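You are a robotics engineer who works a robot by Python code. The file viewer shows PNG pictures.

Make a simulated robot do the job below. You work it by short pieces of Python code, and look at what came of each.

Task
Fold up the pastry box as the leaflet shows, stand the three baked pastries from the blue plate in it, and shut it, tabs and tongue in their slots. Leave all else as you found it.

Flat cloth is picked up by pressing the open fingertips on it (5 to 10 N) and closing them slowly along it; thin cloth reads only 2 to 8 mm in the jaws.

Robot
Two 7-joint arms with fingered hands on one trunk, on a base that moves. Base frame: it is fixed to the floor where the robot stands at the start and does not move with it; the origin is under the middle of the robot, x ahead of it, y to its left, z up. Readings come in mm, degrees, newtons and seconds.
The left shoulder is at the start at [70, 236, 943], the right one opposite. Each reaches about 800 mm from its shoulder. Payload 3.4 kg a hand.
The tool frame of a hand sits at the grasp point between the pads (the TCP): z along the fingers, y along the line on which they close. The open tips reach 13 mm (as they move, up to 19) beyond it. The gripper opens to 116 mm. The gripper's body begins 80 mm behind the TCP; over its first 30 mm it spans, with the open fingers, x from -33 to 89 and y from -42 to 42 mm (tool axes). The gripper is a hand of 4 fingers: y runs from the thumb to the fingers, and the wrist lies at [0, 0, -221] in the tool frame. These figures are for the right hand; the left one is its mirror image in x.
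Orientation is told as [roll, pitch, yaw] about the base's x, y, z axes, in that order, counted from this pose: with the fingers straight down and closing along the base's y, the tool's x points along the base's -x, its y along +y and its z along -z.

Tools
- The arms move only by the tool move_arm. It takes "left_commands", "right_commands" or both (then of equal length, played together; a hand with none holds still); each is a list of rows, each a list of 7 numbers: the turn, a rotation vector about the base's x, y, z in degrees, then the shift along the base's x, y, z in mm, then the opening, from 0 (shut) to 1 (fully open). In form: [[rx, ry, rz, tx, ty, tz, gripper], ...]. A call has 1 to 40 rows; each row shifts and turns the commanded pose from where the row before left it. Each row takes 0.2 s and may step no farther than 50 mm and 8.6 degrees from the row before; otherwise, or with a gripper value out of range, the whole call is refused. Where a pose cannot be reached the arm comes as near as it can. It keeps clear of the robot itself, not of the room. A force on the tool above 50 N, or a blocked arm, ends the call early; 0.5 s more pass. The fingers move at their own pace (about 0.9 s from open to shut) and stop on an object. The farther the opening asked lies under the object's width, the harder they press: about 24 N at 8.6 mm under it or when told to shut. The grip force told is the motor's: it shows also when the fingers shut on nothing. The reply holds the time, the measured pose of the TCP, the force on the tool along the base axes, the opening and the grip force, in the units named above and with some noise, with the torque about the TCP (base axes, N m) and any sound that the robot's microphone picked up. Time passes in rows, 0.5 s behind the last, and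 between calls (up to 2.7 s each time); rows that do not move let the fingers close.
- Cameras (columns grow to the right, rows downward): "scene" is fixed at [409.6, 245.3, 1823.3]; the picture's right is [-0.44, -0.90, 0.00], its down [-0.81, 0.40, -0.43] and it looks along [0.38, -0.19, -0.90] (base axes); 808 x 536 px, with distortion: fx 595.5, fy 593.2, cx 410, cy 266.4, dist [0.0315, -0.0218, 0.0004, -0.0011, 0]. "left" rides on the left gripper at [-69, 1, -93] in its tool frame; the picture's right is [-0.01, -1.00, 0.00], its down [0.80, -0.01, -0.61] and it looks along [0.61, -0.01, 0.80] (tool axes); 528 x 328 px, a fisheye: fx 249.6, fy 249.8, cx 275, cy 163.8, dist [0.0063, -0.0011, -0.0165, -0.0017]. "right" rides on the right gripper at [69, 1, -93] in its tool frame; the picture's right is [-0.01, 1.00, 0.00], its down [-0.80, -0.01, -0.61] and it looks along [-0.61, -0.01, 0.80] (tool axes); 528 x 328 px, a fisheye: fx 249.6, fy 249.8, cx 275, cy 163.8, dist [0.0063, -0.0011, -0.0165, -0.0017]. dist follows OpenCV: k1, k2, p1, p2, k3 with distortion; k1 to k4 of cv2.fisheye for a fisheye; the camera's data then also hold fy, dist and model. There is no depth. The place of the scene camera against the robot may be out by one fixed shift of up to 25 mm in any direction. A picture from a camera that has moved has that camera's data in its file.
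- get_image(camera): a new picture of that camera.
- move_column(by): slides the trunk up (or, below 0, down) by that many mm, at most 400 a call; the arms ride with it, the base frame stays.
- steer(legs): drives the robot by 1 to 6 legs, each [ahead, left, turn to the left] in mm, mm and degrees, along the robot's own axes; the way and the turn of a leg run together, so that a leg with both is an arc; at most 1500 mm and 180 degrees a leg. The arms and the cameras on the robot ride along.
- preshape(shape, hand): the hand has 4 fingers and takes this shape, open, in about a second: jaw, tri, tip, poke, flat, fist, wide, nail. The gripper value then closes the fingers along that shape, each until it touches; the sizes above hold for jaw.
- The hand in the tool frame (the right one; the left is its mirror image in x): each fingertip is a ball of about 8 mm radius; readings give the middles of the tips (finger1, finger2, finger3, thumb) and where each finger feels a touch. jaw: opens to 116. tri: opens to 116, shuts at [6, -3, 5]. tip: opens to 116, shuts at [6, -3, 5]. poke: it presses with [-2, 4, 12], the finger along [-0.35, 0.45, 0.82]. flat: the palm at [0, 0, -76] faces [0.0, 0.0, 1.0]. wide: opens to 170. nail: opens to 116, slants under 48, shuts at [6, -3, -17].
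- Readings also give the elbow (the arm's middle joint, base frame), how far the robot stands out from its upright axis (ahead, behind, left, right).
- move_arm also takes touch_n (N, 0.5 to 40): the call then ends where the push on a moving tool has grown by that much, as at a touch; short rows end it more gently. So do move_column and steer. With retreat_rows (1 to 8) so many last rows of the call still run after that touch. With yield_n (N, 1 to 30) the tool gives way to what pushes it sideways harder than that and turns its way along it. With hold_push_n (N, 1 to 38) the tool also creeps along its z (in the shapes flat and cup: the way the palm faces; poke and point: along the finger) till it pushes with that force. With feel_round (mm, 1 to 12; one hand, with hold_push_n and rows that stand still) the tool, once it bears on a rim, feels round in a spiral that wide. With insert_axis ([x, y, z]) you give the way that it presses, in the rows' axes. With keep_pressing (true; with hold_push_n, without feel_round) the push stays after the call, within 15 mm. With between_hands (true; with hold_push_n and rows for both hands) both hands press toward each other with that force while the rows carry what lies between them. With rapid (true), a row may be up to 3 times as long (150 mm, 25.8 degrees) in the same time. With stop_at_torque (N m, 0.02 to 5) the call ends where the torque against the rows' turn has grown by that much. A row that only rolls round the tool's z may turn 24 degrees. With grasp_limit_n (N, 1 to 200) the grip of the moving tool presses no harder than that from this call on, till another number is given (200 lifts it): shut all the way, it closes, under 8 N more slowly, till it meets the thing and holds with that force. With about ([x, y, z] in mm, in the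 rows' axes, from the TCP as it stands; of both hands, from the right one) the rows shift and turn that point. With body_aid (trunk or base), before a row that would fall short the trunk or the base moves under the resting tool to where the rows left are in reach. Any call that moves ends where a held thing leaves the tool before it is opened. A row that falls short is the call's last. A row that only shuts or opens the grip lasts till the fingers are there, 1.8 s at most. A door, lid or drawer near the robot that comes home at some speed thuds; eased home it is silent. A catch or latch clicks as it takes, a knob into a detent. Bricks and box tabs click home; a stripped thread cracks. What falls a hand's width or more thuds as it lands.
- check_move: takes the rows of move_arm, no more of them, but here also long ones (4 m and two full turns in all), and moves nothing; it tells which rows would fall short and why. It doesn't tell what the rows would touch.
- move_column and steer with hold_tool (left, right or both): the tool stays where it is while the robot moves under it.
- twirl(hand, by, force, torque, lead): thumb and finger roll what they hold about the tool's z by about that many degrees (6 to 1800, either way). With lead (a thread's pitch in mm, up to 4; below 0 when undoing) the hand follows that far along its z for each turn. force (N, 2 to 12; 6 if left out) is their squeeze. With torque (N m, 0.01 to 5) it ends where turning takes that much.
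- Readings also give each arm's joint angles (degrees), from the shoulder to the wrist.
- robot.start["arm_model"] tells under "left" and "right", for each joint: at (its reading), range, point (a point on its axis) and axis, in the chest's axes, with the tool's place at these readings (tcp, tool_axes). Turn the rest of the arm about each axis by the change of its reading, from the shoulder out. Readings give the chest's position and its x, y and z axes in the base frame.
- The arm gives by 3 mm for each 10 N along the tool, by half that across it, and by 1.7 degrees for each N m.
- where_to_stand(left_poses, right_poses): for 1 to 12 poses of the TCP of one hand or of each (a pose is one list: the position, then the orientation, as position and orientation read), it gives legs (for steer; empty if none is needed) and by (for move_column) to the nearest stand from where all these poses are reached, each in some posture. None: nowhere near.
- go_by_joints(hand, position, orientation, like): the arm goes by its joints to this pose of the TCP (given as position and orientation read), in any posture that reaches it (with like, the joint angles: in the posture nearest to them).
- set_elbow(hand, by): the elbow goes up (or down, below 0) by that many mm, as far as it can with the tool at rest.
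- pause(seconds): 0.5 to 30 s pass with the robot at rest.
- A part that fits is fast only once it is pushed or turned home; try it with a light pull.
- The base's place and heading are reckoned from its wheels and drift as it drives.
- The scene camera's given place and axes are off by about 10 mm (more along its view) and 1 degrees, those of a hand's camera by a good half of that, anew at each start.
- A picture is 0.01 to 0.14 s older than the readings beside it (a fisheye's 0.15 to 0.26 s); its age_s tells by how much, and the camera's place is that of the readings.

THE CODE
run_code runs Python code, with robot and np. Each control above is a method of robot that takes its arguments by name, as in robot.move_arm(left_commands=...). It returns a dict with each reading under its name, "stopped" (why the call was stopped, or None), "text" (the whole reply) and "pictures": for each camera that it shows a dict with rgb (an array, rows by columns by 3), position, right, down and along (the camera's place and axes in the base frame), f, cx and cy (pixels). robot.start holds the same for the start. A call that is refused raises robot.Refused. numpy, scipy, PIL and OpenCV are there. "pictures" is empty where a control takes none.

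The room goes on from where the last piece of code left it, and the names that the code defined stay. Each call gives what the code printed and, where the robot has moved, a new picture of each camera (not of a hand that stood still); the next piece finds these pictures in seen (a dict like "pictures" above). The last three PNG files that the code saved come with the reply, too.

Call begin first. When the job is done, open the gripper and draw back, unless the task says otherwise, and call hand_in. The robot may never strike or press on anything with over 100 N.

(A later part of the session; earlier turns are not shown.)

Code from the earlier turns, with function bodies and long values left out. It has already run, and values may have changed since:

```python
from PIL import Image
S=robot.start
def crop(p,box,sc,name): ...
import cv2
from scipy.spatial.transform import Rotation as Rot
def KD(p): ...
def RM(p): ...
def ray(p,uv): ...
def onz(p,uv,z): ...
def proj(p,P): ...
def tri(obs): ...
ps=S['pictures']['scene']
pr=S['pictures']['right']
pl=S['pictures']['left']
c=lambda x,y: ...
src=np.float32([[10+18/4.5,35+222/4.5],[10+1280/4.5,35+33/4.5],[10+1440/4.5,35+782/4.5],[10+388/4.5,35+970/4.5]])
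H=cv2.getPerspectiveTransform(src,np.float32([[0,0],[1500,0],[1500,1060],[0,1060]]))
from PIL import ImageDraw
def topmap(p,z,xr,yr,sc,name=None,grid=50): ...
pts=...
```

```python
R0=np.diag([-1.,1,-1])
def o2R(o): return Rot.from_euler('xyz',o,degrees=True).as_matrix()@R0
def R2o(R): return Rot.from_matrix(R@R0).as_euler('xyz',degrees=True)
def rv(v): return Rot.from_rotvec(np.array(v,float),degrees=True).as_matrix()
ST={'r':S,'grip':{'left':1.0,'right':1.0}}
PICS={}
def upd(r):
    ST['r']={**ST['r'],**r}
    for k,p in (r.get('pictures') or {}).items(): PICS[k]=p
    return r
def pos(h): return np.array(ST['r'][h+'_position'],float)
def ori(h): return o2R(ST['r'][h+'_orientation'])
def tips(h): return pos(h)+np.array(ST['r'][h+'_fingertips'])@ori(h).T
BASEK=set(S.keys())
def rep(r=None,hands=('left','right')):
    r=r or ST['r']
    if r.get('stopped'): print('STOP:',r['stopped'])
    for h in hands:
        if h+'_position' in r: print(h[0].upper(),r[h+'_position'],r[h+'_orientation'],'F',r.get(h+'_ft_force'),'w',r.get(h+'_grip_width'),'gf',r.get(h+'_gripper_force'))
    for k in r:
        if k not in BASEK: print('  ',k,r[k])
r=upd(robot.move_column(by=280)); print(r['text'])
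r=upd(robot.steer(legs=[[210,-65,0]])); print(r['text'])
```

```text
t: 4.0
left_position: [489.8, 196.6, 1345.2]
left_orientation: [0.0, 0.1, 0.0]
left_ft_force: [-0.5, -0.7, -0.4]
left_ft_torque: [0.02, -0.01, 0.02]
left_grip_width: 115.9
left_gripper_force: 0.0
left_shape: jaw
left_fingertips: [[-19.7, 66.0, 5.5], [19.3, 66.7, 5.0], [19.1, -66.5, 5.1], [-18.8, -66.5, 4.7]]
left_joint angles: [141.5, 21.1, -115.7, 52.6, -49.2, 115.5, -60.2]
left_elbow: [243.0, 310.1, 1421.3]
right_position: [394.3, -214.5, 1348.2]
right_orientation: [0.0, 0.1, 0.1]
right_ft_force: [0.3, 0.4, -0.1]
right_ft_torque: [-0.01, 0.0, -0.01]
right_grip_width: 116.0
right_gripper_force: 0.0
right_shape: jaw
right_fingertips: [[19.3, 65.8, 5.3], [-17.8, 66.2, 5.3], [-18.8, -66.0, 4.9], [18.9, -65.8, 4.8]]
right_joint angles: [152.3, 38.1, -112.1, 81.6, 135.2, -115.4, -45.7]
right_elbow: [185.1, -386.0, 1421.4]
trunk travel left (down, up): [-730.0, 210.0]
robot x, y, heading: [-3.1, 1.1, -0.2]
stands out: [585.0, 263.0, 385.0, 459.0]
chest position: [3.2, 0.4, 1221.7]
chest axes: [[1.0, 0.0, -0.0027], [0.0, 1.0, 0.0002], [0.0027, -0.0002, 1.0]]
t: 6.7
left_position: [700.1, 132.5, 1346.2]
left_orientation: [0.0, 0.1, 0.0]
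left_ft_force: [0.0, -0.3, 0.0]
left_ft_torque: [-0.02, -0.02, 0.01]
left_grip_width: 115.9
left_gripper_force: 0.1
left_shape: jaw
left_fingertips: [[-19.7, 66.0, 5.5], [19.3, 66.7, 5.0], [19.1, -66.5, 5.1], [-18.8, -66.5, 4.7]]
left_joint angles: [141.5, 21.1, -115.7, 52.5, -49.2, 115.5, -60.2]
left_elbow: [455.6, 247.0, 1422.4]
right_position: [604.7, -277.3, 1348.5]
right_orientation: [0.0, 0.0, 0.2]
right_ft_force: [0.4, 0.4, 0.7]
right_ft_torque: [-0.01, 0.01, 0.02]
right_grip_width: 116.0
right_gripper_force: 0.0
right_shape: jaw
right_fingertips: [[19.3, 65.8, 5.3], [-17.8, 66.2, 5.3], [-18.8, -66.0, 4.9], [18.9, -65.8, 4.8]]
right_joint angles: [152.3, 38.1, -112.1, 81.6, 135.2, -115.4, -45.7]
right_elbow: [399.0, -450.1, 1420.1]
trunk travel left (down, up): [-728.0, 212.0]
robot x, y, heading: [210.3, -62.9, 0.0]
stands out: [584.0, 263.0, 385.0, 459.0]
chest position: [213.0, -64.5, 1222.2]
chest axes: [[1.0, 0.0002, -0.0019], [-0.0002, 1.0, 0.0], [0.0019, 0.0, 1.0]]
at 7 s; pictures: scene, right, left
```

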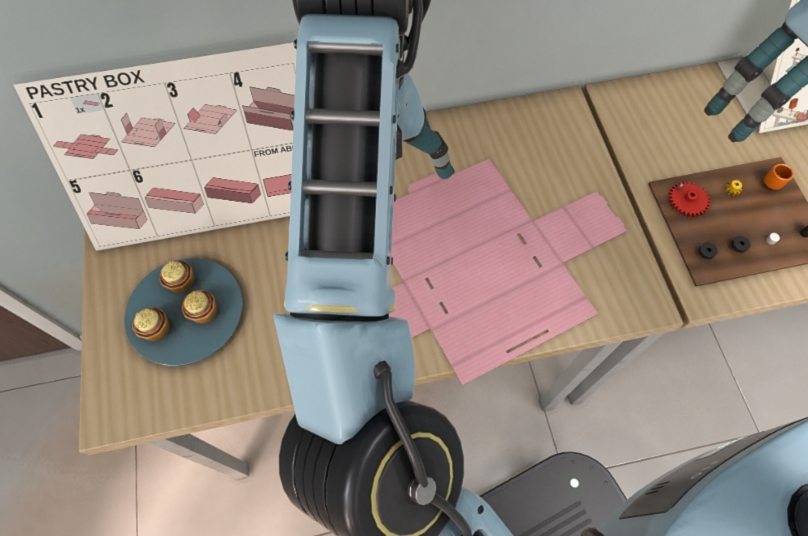

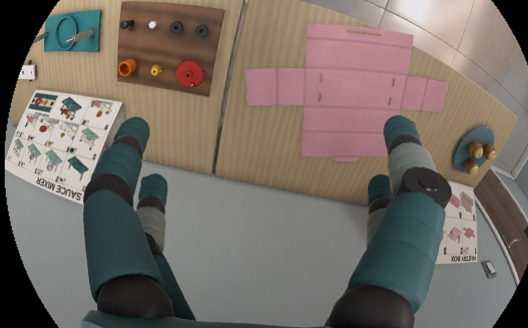

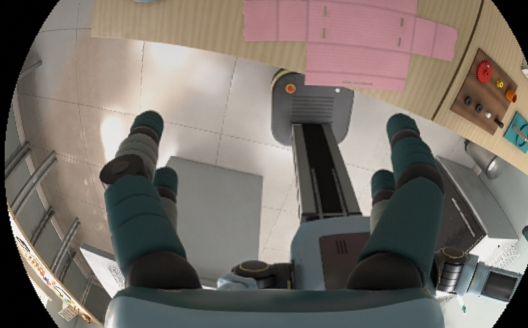

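```python
CMD={h:[pos(h),ori(h)] for h in('left','right')}
def sync(h=None):
    for k in ([h] if h else ('left','right')): CMD[k]=[pos(k),ori(k)]
def seg(p0,Ra,p1,Rb,step,astep,nmin=1):
    w=Rot.from_matrix(Rb@Ra.T).as_rotvec(degrees=True)
    n=max(nmin,int(np.ceil(np.linalg.norm(p1-p0)/step-1e-6)),int(np.ceil(np.linalg.norm(w)/astep-1e-6)))
    return n,w,p1-p0
def mkrows(paths,step=30,astep=7):
    # paths: {hand:[(p,R,g),...]} equal length; None keeps
    hs=list(paths); cur={h:[CMD[h][0].copy(),CMD[h][1].copy(),ST['grip'][h]] for h in hs}; rows={h:[] for h in hs}; poses={h:[] for h in hs}
    for i in range(len(paths[hs[0]])):
        sg={};n=1
        for h in hs:
            w=list(paths[h][i])+[None]*3
            p=cur[h][0] if w[0] is None else np.array(w[0],float); R=cur[h][1] if w[1] is None else w[1]; g=cur[h][2] if w[2] is None else w[2]
            k,wv,d=seg(cur[h][0],cur[h][1],p,R,step,astep); n=max(n,k); sg[h]=(wv,d,p,R,g)
        for h in hs:
            wv,d,p,R,g=sg[h]
            for j in range(n):
                gg=cur[h][2]+(g-cur[h][2])*(j+1)/n
                rows[h].append([*map(float,wv/n),*map(float,d/n),float(np.clip(gg,0,1))])
                poses[h].append((cur[h][0]+d*(j+1)/n,rv(wv*(j+1)/n)@cur[h][1],gg))
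            cur[h]=[p,R,g]
    return rows,poses
def go(L=None,R=None,step=30,astep=7,still=0,quiet=False,check=False,**kw):
    paths={}
    for h,v in (('left',L),('right',R)):
        if v is not None: paths[h]=v if isinstance(v,list) else [v]
    rows,poses=mkrows(paths,step,astep)
    for h in rows:
        for _ in range(still): rows[h].append([0]*6+[rows[h][-1][6]]); poses[h].append(poses[h][-1])
    n=len(next(iter(rows.values())))
    if check:
        r=robot.check_move(**{h+'_commands':rows[h][:40] for h in rows}); print(r['text']); return r
    for a in range(0,n,40):
        r=upd(robot.move_arm(**{h+'_commands':rows[h][a:a+40] for h in rows},**kw))
        for h in rows:
            p,Rr,g=poses[h][min(a+40,n)-1]
            ST['grip'][h]=float(np.clip(g,0,1))
            if r.get('stopped') or 'hold_push_n' in kw or 'yield_n' in kw: sync(h)
            else:
                CMD[h]=[p,Rr]
                e=np.linalg.norm(pos(h)-p); ea=np.degrees(Rot.from_matrix(ori(h)@Rr.T).magnitude())
                if e>3 or ea>2: print('  ! off',h,np.round(pos(h)-p,1),round(ea,1))
        ex=[l for l in r['text'].split('\n') if l.split(':')[0] not in BASEK]
        if ex: print('  >>',ex)
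        if r.get('stopped'): break
    if not quiet: rep(r,list(rows))
    return r
def shape(h,s):
    r=upd(robot.preshape(shape=s,hand=h)); ST['grip'][h]=1.0; print(h,s,r[h+'_fingertips'],r[h+'_grip_width']); return r
def img(cam):
    r=robot.get_image(camera=cam); upd(r); return PICS[cam]
AM=S['arm_model']
def fk(h,q):
    m=AM[h]; R=np.eye(3); t=np.zeros(3); pts=[]
    for i in range(7):
        a=np.array(m['axis'][i]);a/=np.linalg.norm(a); p=np.array(m['point'][i]); pts.append(R@p+t)
        Ri=rv(a*(q[i]-m['at'][i])); t=R@(p-Ri@p)+t; R=R@Ri
    cp=np.array(ST['r']['chest position']); cR=np.array(ST['r']['chest axes']).T
    return cp+cR@(R@np.array(m['tcp'])+t), cR@R@np.array(m['tool_axes']).T, cp+np.array(pts)@cR.T
from scipy.optimize import least_squares
def ik(h,p,R,q0=None,wm=0.02):
    rg=np.array(AM[h]['range']); q0=np.clip(np.array(ST['r'][h+'_joint angles'] if q0 is None else q0,float),rg[:,0]+1,rg[:,1]-1)
    def f(q):
        a,b,_=fk(h,q); return np.r_[a-p,Rot.from_matrix(b@R.T).as_rotvec(degrees=True)*3,wm*(q-q0)]
    s=least_squares(f,q0,bounds=(rg[:,0],rg[:,1])); return s.x,np.linalg.norm(s.fun[:6])
def J(h): return ST['r'][h+'_joint angles']
print(fk('left',J('left'))[0],pos('left'))
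r=go(L=([680,170,1060],o2R([0,0,0]),1),R=([660,-230,1060],o2R([0,0,0]),1))
print(J('left'),J('right'),ST['r']['left_elbow'],ST['r']['right_elbow'])
shape('right','nail')
for g in (1,0.6,0.4,0.3,0.15,0):
    go(R=(None,None,g),quiet=True,still=2); print(g,ST['r']['right_grip_width'],ST['r']['right_fingertips'])
go(R=(None,None,0.3),still=2)
crop(PICS['right'],(100,60,460,328),4,'r.png')
```

```text
[ 696.5  133.1 1348.3] [ 700.1  132.5 1346.2]
  >> ["left joints allow a turn about the tool's z of: [130.0, -220.0]", "right joints allow a turn about the tool's z of: [210.0, -140.0]"]
L [679.7, 170.5, 1058.9] [0.0, 0.1, 0.0] F [-0.7, 0.8, -0.3] w 115.9 gf 0.1
R [659.5, -230.4, 1058.2] [0.0, 0.1, 0.2] F [0.0, -0.9, 0.3] w 116.0 gf 0.0
   left joints allow a turn about the tool's z of [130.0, -220.0]
   right joints allow a turn about the tool's z of [210.0, -140.0]
[126.8, 49.9, -124.9, 104.3, -69.0, 79.8, -44.6] [128.0, 40.6, -124.4, 108.0, 114.9, -75.2, -34.6] [446.0, 366.6, 1324.2] [467.1, -460.6, 1346.5]
right nail [[19.3, 65.8, 5.3], [-17.8, 66.2, 5.3], [-18.8, -66.0, 4.9], [18.9, -65.8, 4.8]] 116.0
  >> ['left_mean force: [0.11, -0.05, -0.13]', 'right_mean force: [0.05, -0.32, -0.22]', "right joints allow a turn about the tool's z of: [210.0, -140.0]"]
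1 116.0 [[19.3, 65.8, 5.3], [-17.8, 66.2, 5.3], [-18.8, -66.0, 4.9], [18.9, -65.8, 4.8]]
  >> ['left_mean force: [0.0, -0.35, 0.02]', 'right_mean force: [-0.06, 0.17, 0.03]', "right joints allow a turn about the tool's z of: [210.0, -140.0]"]
0.6 69.6 [[19.0, 43.2, 3.0], [-18.8, 42.9, 2.7], [-19.3, -42.9, 2.0], [19.1, -42.8, 2.6]]
  >> ['left_mean force: [-0.05, -0.08, 0.08]', 'right_mean force: [-0.03, 0.13, -0.12]', "right joints allow a turn about the tool's z of: [210.0, -140.0]"]
0.4 45.0 [[19.4, 26.7, -13.7], [-18.8, 27.2, -14.4], [-18.8, -28.2, -13.3], [18.7, -28.3, -14.2]]
  >> ['left_mean force: [-0.11, 0.04, -0.37]', 'right_mean force: [-0.03, -0.07, 0.27]', "right joints allow a turn about the tool's z of: [210.0, -140.0]"]
0.3 34.2 [[19.8, 24.2, -17.7], [-19.9, 24.4, -16.4], [-18.5, -25.0, -17.1], [19.2, -25.2, -17.2]]
  >> ['left_mean force: [0.31, -0.07, -0.15]', 'right_mean force: [0.12, 0.06, -0.2]', "right joints allow a turn about the tool's z of: [210.0, -140.0]"]
0.15 17.2 [[19.5, 16.5, -17.9], [-18.9, 16.3, -18.0], [-19.1, -15.7, -18.0], [19.2, -17.1, -17.1]]
  >> ['left_mean force: [0.26, -0.13, 0.1]', 'right_mean force: [0.06, 0.16, 0.17]', "right joints allow a turn about the tool's z of: [210.0, -140.0]"]
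0 0.0 [[19.0, 5.0, -17.5], [-19.1, 4.8, -19.7], [-19.4, -4.4, -19.6], [19.2, -3.5, -18.2]]
  >> ['left_mean force: [0.04, -0.12, 0.02]', 'right_mean force: [-0.07, 0.08, -0.01]', "right joints allow a turn about the tool's z of: [210.0, -140.0]"]
R [658.7, -231.6, 1058.4] [0.0, 0.1, 0.2] F [-0.7, -0.2, -1.4] w 35.2 gf 0.0
   left_mean force [0.04, -0.12, 0.02]
   right_mean force [-0.07, 0.08, -0.01]
   right joints allow a turn about the tool's z of [210.0, -140.0]
Traceback (most recent call last):
  File "code6", line 77, in <module>
    crop(PICS['right'],(100,60,460,328),4,'r.png')
         ~~~~^^^^^^^^^
KeyError: 'right'
at 20 s; pictures: scene, right, left
```

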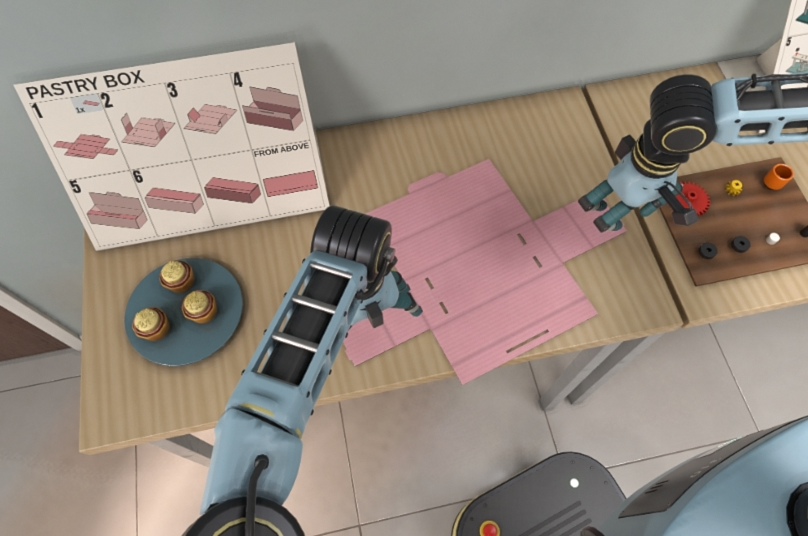

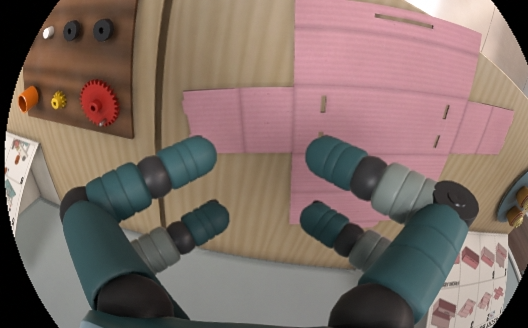

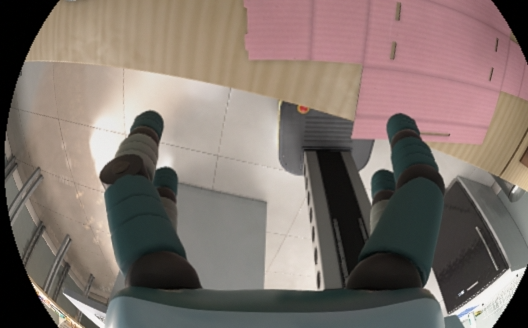

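```python
def rep(r=None,hands=('left','right')):
    r=r or ST['r']
    if r.get('stopped'): print('STOP:',r['stopped'])
    for h in hands:
        if h+'_position' in r: print(h[0].upper(),r[h+'_position'],r[h+'_orientation'],'F',r.get(h+'_mean force',r.get(h+'_ft_force')),'T',r.get(h+'_ft_torque'),'w',r.get(h+'_grip_width'),'gf',r.get(h+'_gripper_force'))
def extra(r):
    return [l for l in r['text'].split('\n') if l.split(':')[0] not in BASEK and 'joints allow' not in l and 'mean force' not in l]
def go(L=None,R=None,step=30,astep=7,still=0,quiet=False,check=False,**kw):
    paths={}
    for h,v in (('left',L),('right',R)):
        if v is not None: paths[h]=v if isinstance(v,list) else [v]
    rows,poses=mkrows(paths,step,astep)
    for h in rows:
        for _ in range(still): rows[h].append([0]*6+[rows[h][-1][6]]); poses[h].append(poses[h][-1])
    n=len(next(iter(rows.values())))
    if check:
        r=robot.check_move(**{h+'_commands':rows[h][:40] for h in rows}); print(r['text']); return r
    for a in range(0,n,40):
        r=upd(robot.move_arm(**{h+'_commands':rows[h][a:a+40] for h in rows},**kw))
        for h in rows:
            p,Rr,g=poses[h][min(a+40,n)-1]
            ST['grip'][h]=float(np.clip(g,0,1))
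            if r.get('stopped') or 'hold_push_n' in kw or 'yield_n' in kw: sync(h)
            else:
                CMD[h]=[p,Rr]
                e=np.linalg.norm(pos(h)-p); ea=np.degrees(Rot.from_matrix(ori(h)@Rr.T).magnitude())
                if e>3 or ea>2: print('  ! off',h,np.round(pos(h)-p,1),round(ea,1))
        ex=extra(r)
        if ex: print('  >>',ex)
        if r.get('stopped'): break
    if not quiet: rep(r,list(rows))
    return r
A={k:v for k,v in seen.items()}
crop(A['right'],(150,110,400,270),5,'r.png')
crop(A['scene'],(565,140,705,250),8,'h.png')
topmap(A['right'],845,(560,1020),(-400,250),2,'top.png')
```

```text
at 20 s; pictures: r.png, h.png, top.png
```

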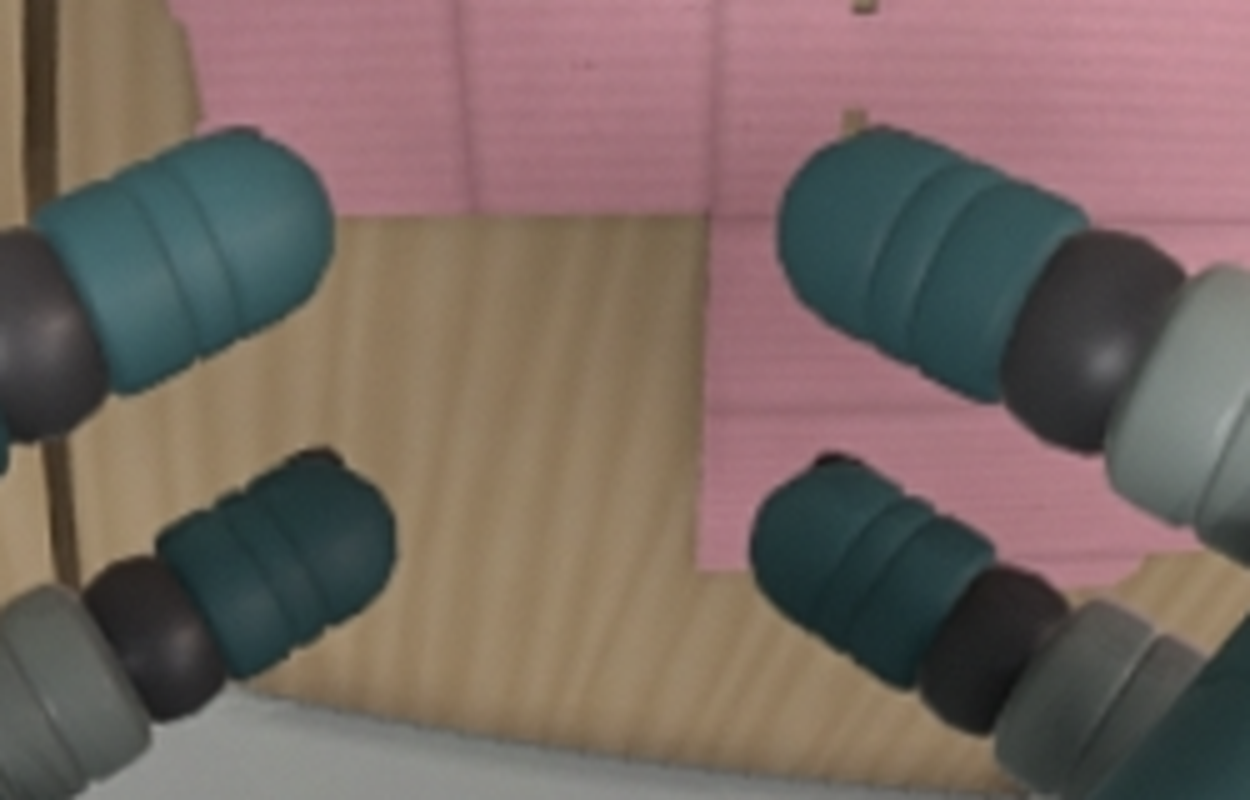

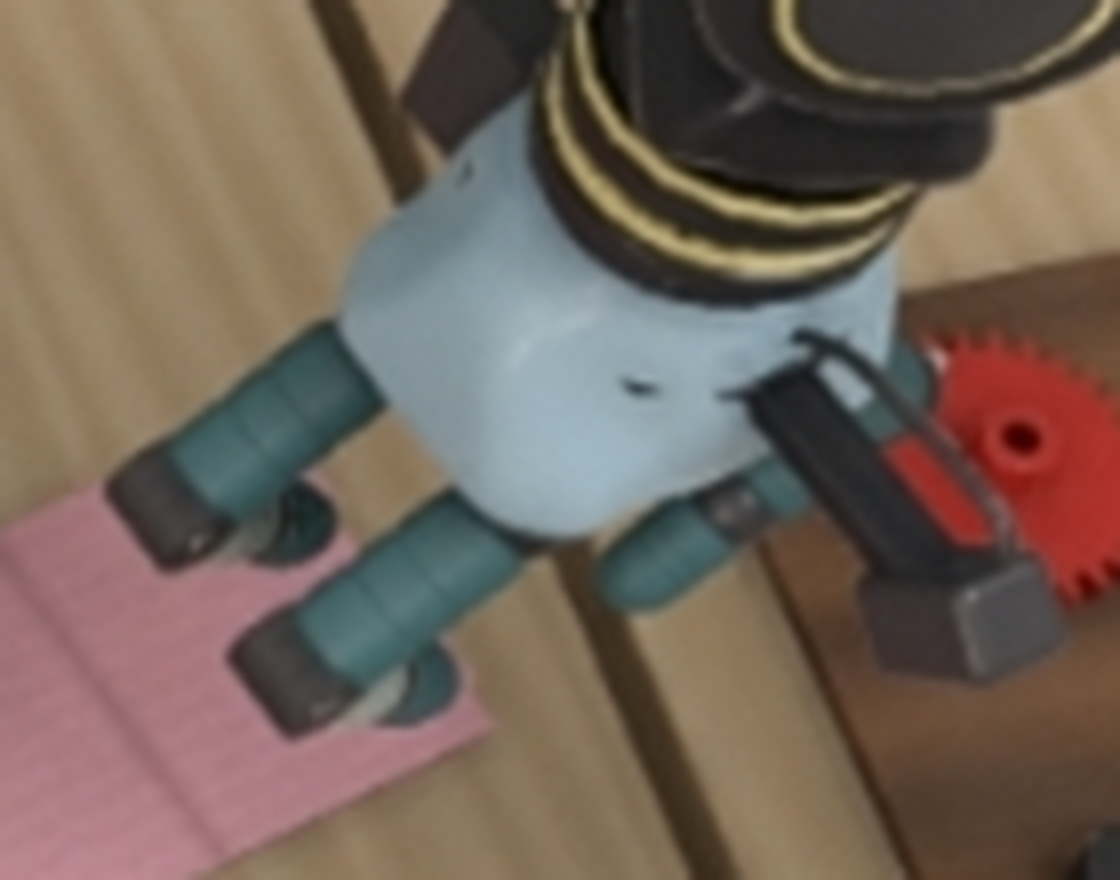

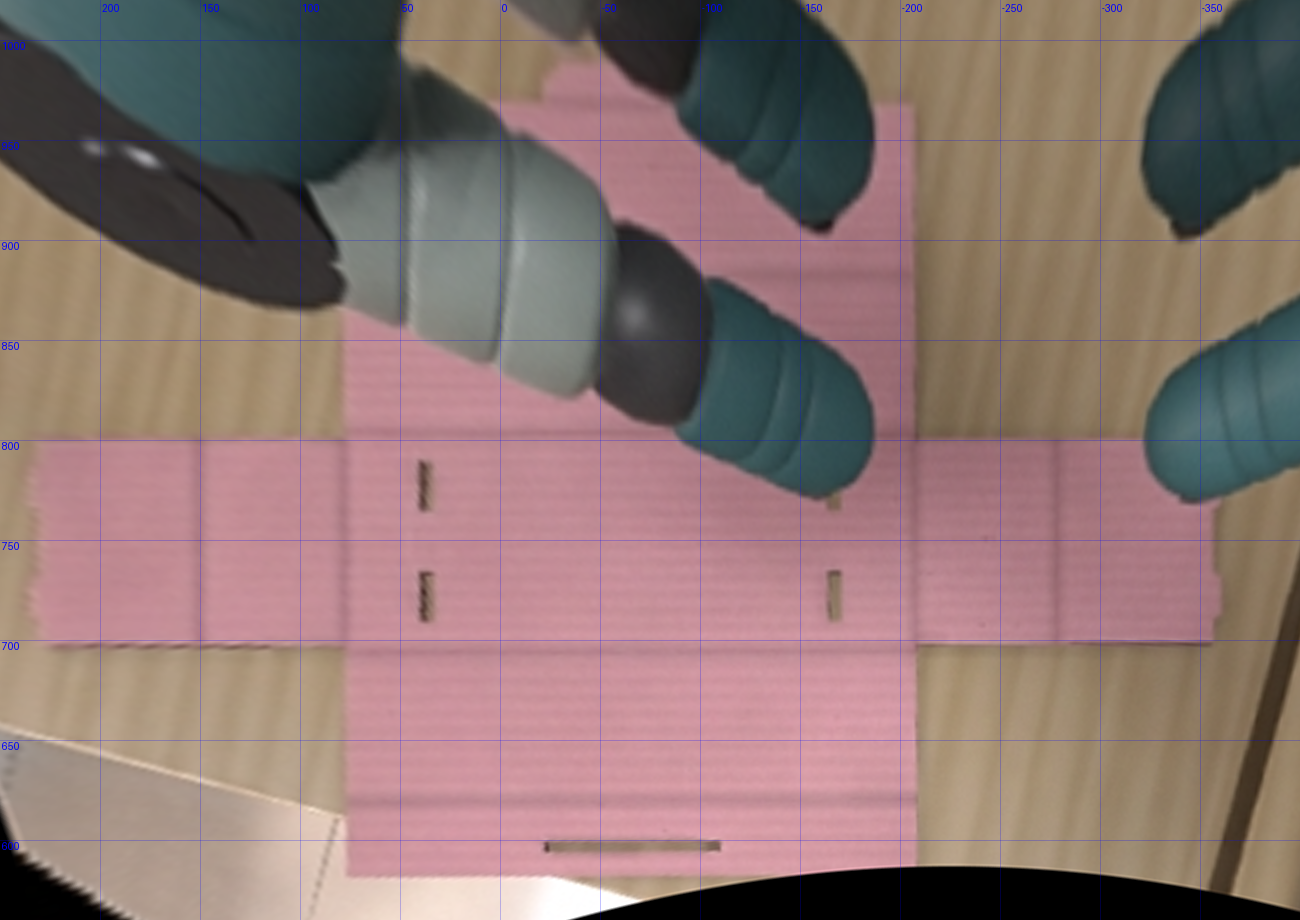

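```python
shape('right','jaw')
go(R=([650,-280,900],o2R([0,0,0]),0),still=2)
r=go(R=([650,-280,850],None,0),step=2,touch_n=2)
print(tips('right'))
r=upd(robot.pause(seconds=1)); rep(r,['right'])
B1=img('right')
go(R=([650,-280,885],None,0))
go(R=([750,-130,885],None,0))
r=go(R=([750,-130,850],None,0),step=2,touch_n=2)
print(tips('right'))
r=upd(robot.pause(seconds=1)); rep(r,['right'])
B2=img('right')
go(R=([750,-130,900],None,0))
```

```text
right jaw [[18.3, 62.9, 4.2], [-19.5, 62.5, 4.7], [-19.4, -62.9, 4.5], [19.1, -65.2, 3.7]] 111.5
  ! off right [-3.6 -0.8 -1.5] 0.1
R [646.4, -280.8, 898.5] [0.0, 0.1, 0.1] F [0.2, 0.16, -0.17] T [0.02, 0.01, -0.04] w 20.0 gf 0.1
  >> ["stopped in row 15 (right hand): the force on the tool changed by as much as was asked; the commanded pose now lies on the row's line, as far along as the tool got"]
STOP: stopped in row 15 (right hand): the force on the tool changed by as much as was asked; the commanded pose now lies on the row's line, as far along as the tool got
R [648.1, -279.7, 875.0] [0.0, 0.1, 0.2] F [-0.6, 0.4, 0.0] T [0.03, 0.03, 0.0] w 0.1 gf 24.2
[[ 629.4 -273.7  871.1]
 [ 667.3 -275.2  871.1]
 [ 667.1 -284.3  870.2]
 [ 629.7 -283.2  872.3]]
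R [647.7, -280.0, 874.7] [0.0, 0.1, 0.2] F [0.08, 0.27, 0.25] T [-0.03, 0.0, 0.0] w 0.1 gf 23.7
R [649.4, -279.6, 883.2] [0.0, 0.1, 0.2] F [-0.7, -0.4, 0.2] T [-0.02, -0.03, 0.03] w 0.1 gf 23.4
R [748.4, -129.2, 882.8] [-0.1, 0.2, 0.0] F [0.0, 0.5, 0.2] T [-0.03, -0.01, -0.04] w 0.1 gf 23.9
  >> ["stopped in row 6 (right hand): the force on the tool changed by as much as was asked; the commanded pose now lies on the row's line, as far along as the tool got"]
STOP: stopped in row 6 (right hand): the force on the tool changed by as much as was asked; the commanded pose now lies on the row's line, as far along as the tool got
R [750.3, -129.2, 877.1] [-0.2, 0.1, 0.2] F [0.4, 0.9, -0.3] T [-0.01, 0.01, 0.0] w 0.1 gf 23.8
[[ 731.6 -123.2  873.2]
 [ 769.5 -124.7  873.2]
 [ 769.1 -134.3  872.6]
 [ 731.9 -132.7  874.4]]
R [750.2, -129.3, 877.2] [-0.2, 0.1, 0.2] F [0.13, 0.1, -0.09] T [-0.01, 0.01, -0.02] w 0.1 gf 23.9
R [750.6, -130.6, 899.4] [-0.1, 0.0, 0.2] F [0.0, 0.6, -0.2] T [0.02, 0.04, 0.03] w 0.1 gf 23.6
at 34 s; pictures: scene, right
```

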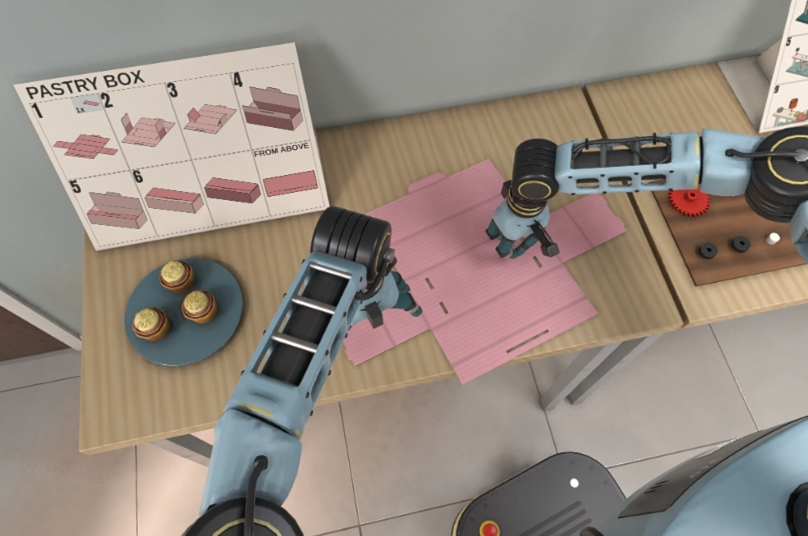

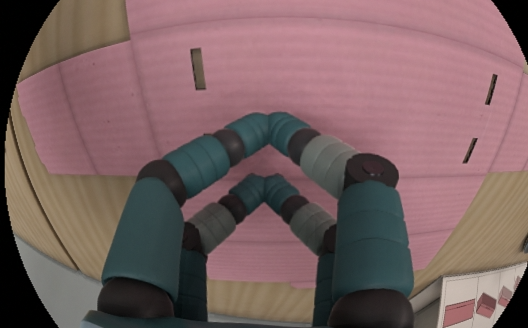

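```python
ZT=862.;ZB=865.
C=seen['right']
def toolpts(p,h,uv,xplane,P=None,R=None):
    P=pos(h) if P is None else P; R=ori(h) if R is None else R
    d=ray(p,uv)@R; o=(np.array(p['position'])-P)@R; t=(xplane-o[0])/d[:,0]; return o+d*t[:,None]
print('jaw shut near finger: tip,DIP,PIP,MCP',toolpts(C,'right',[(279,125),(308,143),(370,178),(372,312)],19))
print(toolpts(C,'right',[(259,125),(228,146),(163,180),(137,310)],19))
print('nail .3',toolpts(A['right'],'right',[(322,155),(368,177),(452,208),(370,312)],19,np.array([658.7,-231.6,1058.4]),o2R([0,.1,.2])))
print('open',toolpts(pr,'right',[(402,130),(410,152),(425,195),(372,312)],19,np.array(S['right_position']),o2R(S['right_orientation'])))
a=topmap(A['right'],ZB,(560,1000),(-380,240),1.6); b=topmap(A['left'],ZB,(560,1000),(-380,240),1.6)
im=Image.new('RGB',(a.width*2,a.height)); im.paste(a,(0,0)); im.paste(b,(a.width,0)); im.save('top.png')
crop(B1,(0,0,528,200),3,'r.png')
for k,v in pts.items(): print(k,onz(ps,v,ZB)[0],end='; ')
```

```text
jaw shut near finger: tip,DIP,PIP,MCP [[ 19.    1.8   2.2]
 [ 19.   12.7 -12.2]
 [ 19.   31.  -33.2]
 [ 19.   20.3 -76.3]]
[[ 19.   -6.7   2.5]
 [ 19.  -17.7 -13.6]
 [ 19.  -37.3 -33.3]
 [ 19.  -30.3 -77.5]]
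nail .3 [[ 19.   17.3 -22.9]
 [ 19.   30.8 -35.3]
 [ 19.   56.2 -51.5]
 [ 19.   20.3 -78.4]]
open [[ 19.   57.7  -2.3]
 [ 19.   53.4 -20. ]
 [ 19.   48.1 -44.3]
 [ 19.   20.  -78.5]]
fr [ 595.9 -203.4  865. ]; fl [589.2  62.8 865. ]; br [ 959.3 -195.2  865. ]; bl [952.1  73.5 865. ]; f_fr [ 705.4 -201.2  865. ]; f_fl [696.3  67.3 865. ]; f_br [ 804.  -197.4  865. ]; f_bl [796.6  69.1 865. ]; lipr [ 632.9 -202.9  865. ]; lipl [622.6  63.6 865. ]; lidr [ 878.3 -195.6  865. ]; lidl [871.   70.7 865. ]; wr_f [ 707.9 -267.6  865. ]; wr_b [ 802.7 -265.4  865. ]; wr_ef [ 710.5 -341.5  865. ]; wr_eb [ 805.1 -338.3  865. ]; wl_f [696.6 132.2 865. ]; wl_b [791.8 136.5 865. ]; wl_ef [694.7 208.5 865. ]; wl_eb [790.1 210.6 865. ]; s1 [774.   30.6 865. ]; s2 [721.8  29.1 865. ]; s3 [ 779.4 -160.6  865. ]; s4 [ 727.1 -161.8  865. ]; sl [605.3 -28.5 865. ]; sr [ 607.3 -111.   865. ]; tl [955.8 -18.8 865. ]; tr [ 957.8 -101.8  865. ]; tt [976.1 -60.9 865. ]; tab [ 783.7 -343.9  865. ]; p1 [992.3 420.7 865. ]; p2 [916.4 404.5 865. ]; p3 [922.6 488.  865. ]; edge1 [755.  640.6 865. ]; edge2 [ 514.1 -315.8  865. ];
at 34 s; pictures: top.png, r.png
```

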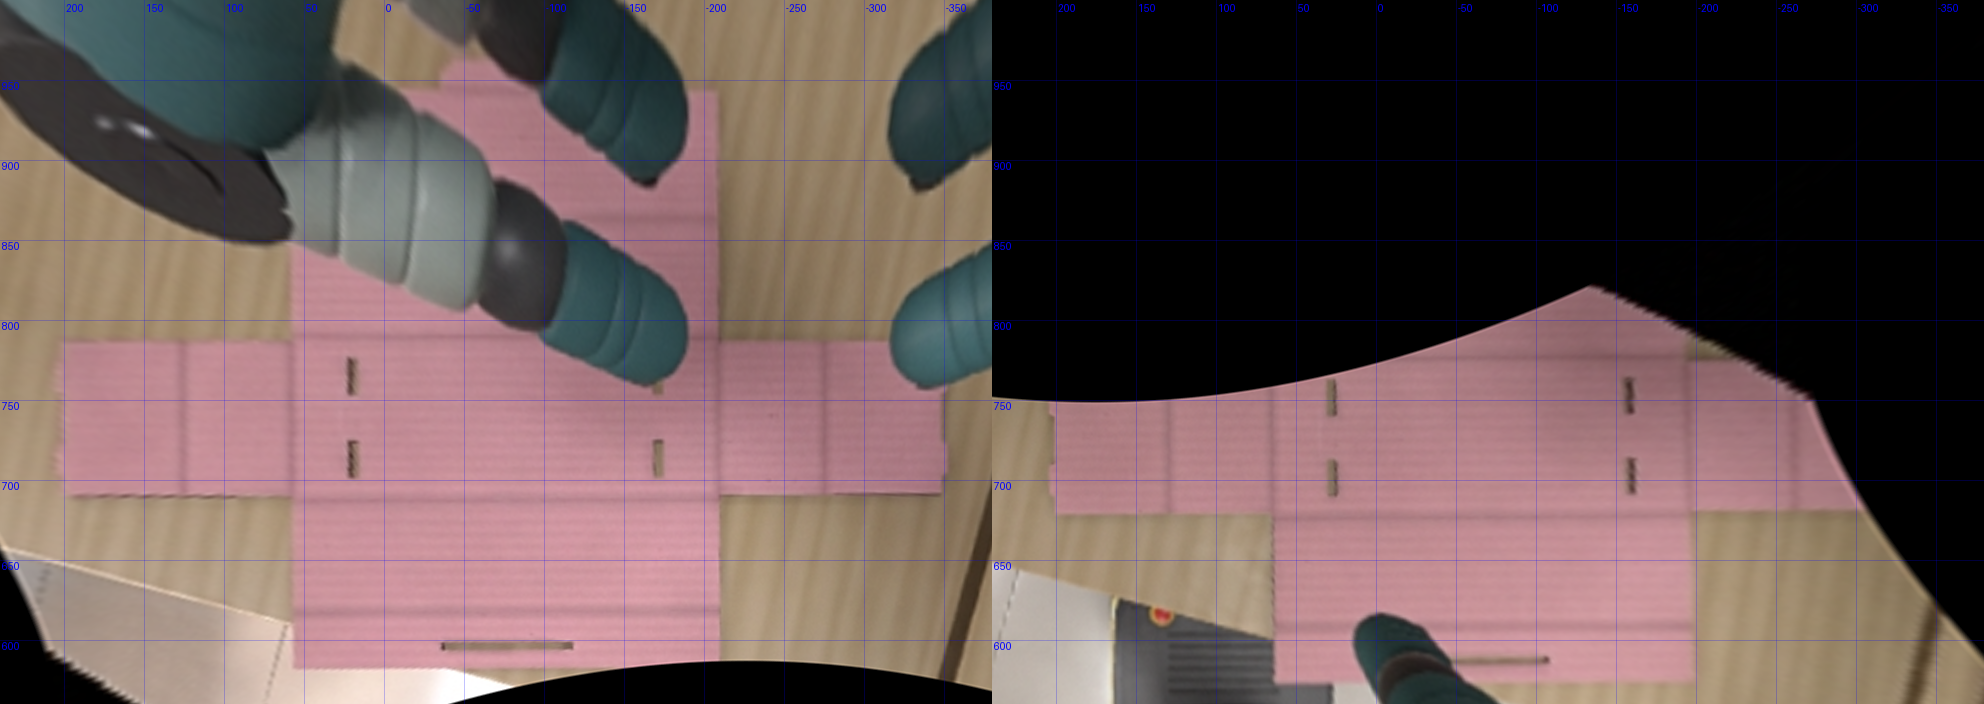

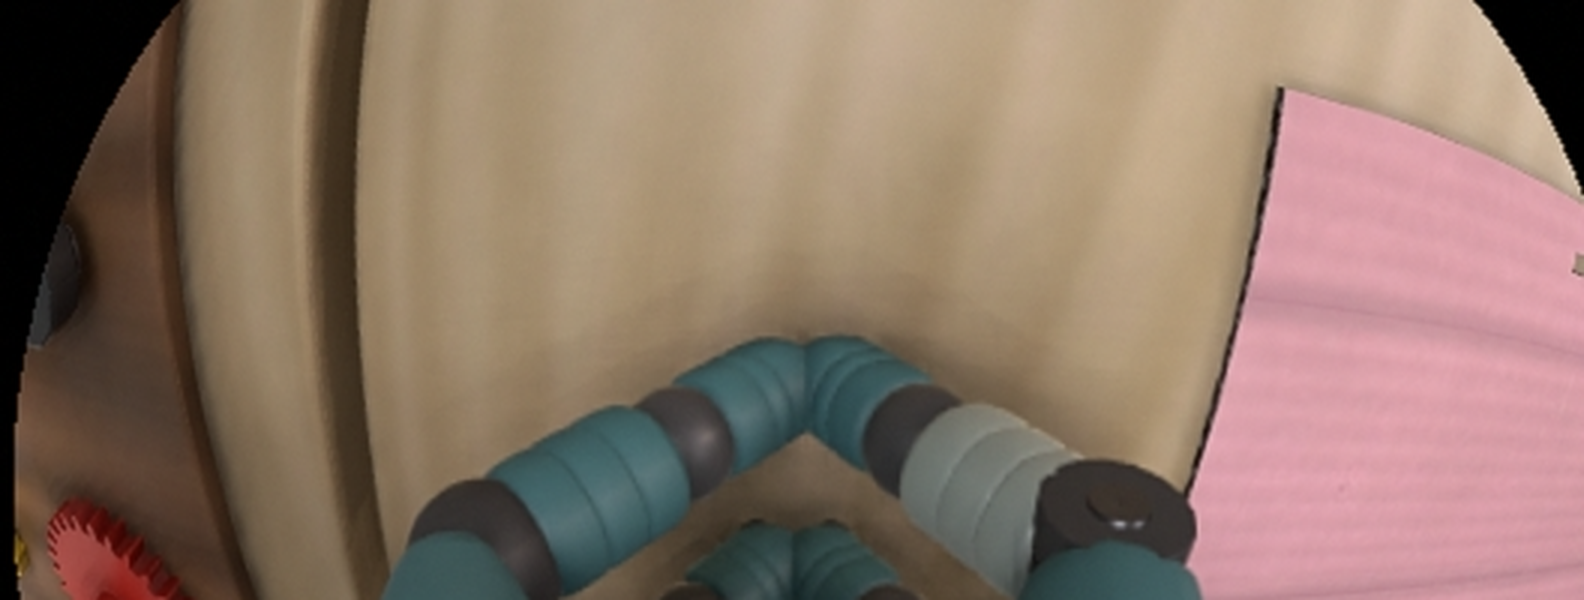

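```python
VIEWS=[]
def snap(h):
    robot.pause(seconds=0.5); r=robot.get_image(camera=h); upd(r); p=dict(PICS[h]); p['tcp']=pos(h); p['R']=ori(h); p['hand']=h; p['tips']=np.array(ST['r'][h+'_fingertips']); return p
go(L=([650,260,1060],None,1),R=([700,-130,1000],None,1),quiet=True)
for P,o in [([680,-130,1000],[0,0,0]),([740,-260,990],[0,10,50]),([760,-250,960],[20,0,90]),([740,-20,990],[0,10,-45]),([820,-70,1000],[0,25,0]),([660,-150,930],[0,0,0])]:
    go(R=(P,o2R(o),1),quiet=True); VIEWS.append(snap('right')); print(pos('right'),J('right'))
go(R=([650,-330,1060],o2R([0,0,0]),1),quiet=True)
for P,o in [([860,30,1000],[0,-10,0]),([800,100,990],[0,-10,50]),([750,130,970],[-15,0,90]),([720,60,990],[0,0,135]),([700,20,1000],[0,15,175]),([660,60,940],[0,0,175])]:
    go(L=(P,o2R(o),1),quiet=True); VIEWS.append(snap('left')); print(pos('left'),J('left'))
go(L=([650,260,1060],o2R([0,0,90]),1))
def sheet(ims,cols,name):
    w=max(i.width for i in ims);h=max(i.height for i in ims); im=Image.new('RGB',(w*cols,h*((len(ims)+cols-1)//cols)))
    for k,i in enumerate(ims): im.paste(i,((k%cols)*w,(k//cols)*h))
    im.save(name)
sheet([Image.fromarray(np.asarray(v['rgb']).astype(np.uint8)) for v in VIEWS],3,'views.png')
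```

```text
! off left [-3.1  1.  -0.1] 0.1
[ 680.5 -131.3  999.3] [104.6, 26.0, -107.8, 96.1, 102.0, -77.2, -22.8]
[ 738.5 -260.9  991.2] [101.1, 31.3, -109.6, 77.7, 101.5, -88.7, -95.7]
[ 760.  -250.7  959.4] [89.1, 17.4, -102.3, 43.4, 107.3, -99.0, -154.1]
[739.5 -20.6 991. ] [98.4, -1.4, -109.4, 52.6, 118.8, -78.8, 4.4]
  ! off right [-56.6  37.6  -8. ] 33.8
  >> ['right hand out of reach, approached as far as the arm can: row 3 (row 3: the arm is stretched; short by 14.0 mm and 6.0 degrees)']
[763.4 -32.4 992. ] [90.6, -18.1, -107.4, 12.4, 119.6, -94.3, -27.6]
  ! off right [-58.7  33.5  -5.8] 33.7
[ 601.3 -116.5  924.2] [112.7, 25.4, -127.7, 123.4, 77.7, -50.5, 40.4]
  ! off right [-56.   33.1  -6.5] 33.7
  ! off left [-2.9 -1.5  0.8] 0.4
[ 857.1   28.5 1000.8] [99.2, 6.9, -113.1, 45.1, -73.6, 73.3, -54.0]
  ! off left [-3.1 -1.9  1. ] 0.3
[796.9  98.1 991. ] [108.8, 20.9, -123.3, 72.4, -74.6, 72.5, 5.3]
  ! off left [-2.1  2.8 -0.1] 0.4
[747.9 132.8 969.9] [112.2, 42.1, -124.4, 101.0, -90.2, 60.1, 57.1]
[717.5  60.9 990. ] [109.8, 28.9, -117.9, 90.0, -72.0, 72.8, 99.0]
  ! off left [-3.3  0.8 -0.4] 0.4
[696.7  20.8 999.6] [118.3, 27.8, -123.1, 108.2, -86.2, 60.1, 161.2]
[657.9  61.1 938.2] [110.7, 32.4, -125.4, 105.7, -78.2, 62.7, 150.1]
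  ! off left [-3.   1.8 -0.7] 0.2
L [647.0, 261.8, 1059.3] [0.1, 0.0, 90.2] F [-0.2, 0.2, 0.2] T [-0.03, 0.02, 0.02] w 115.9 gf 0.1
at 73 s; pictures: scene, right, left, views.png
```

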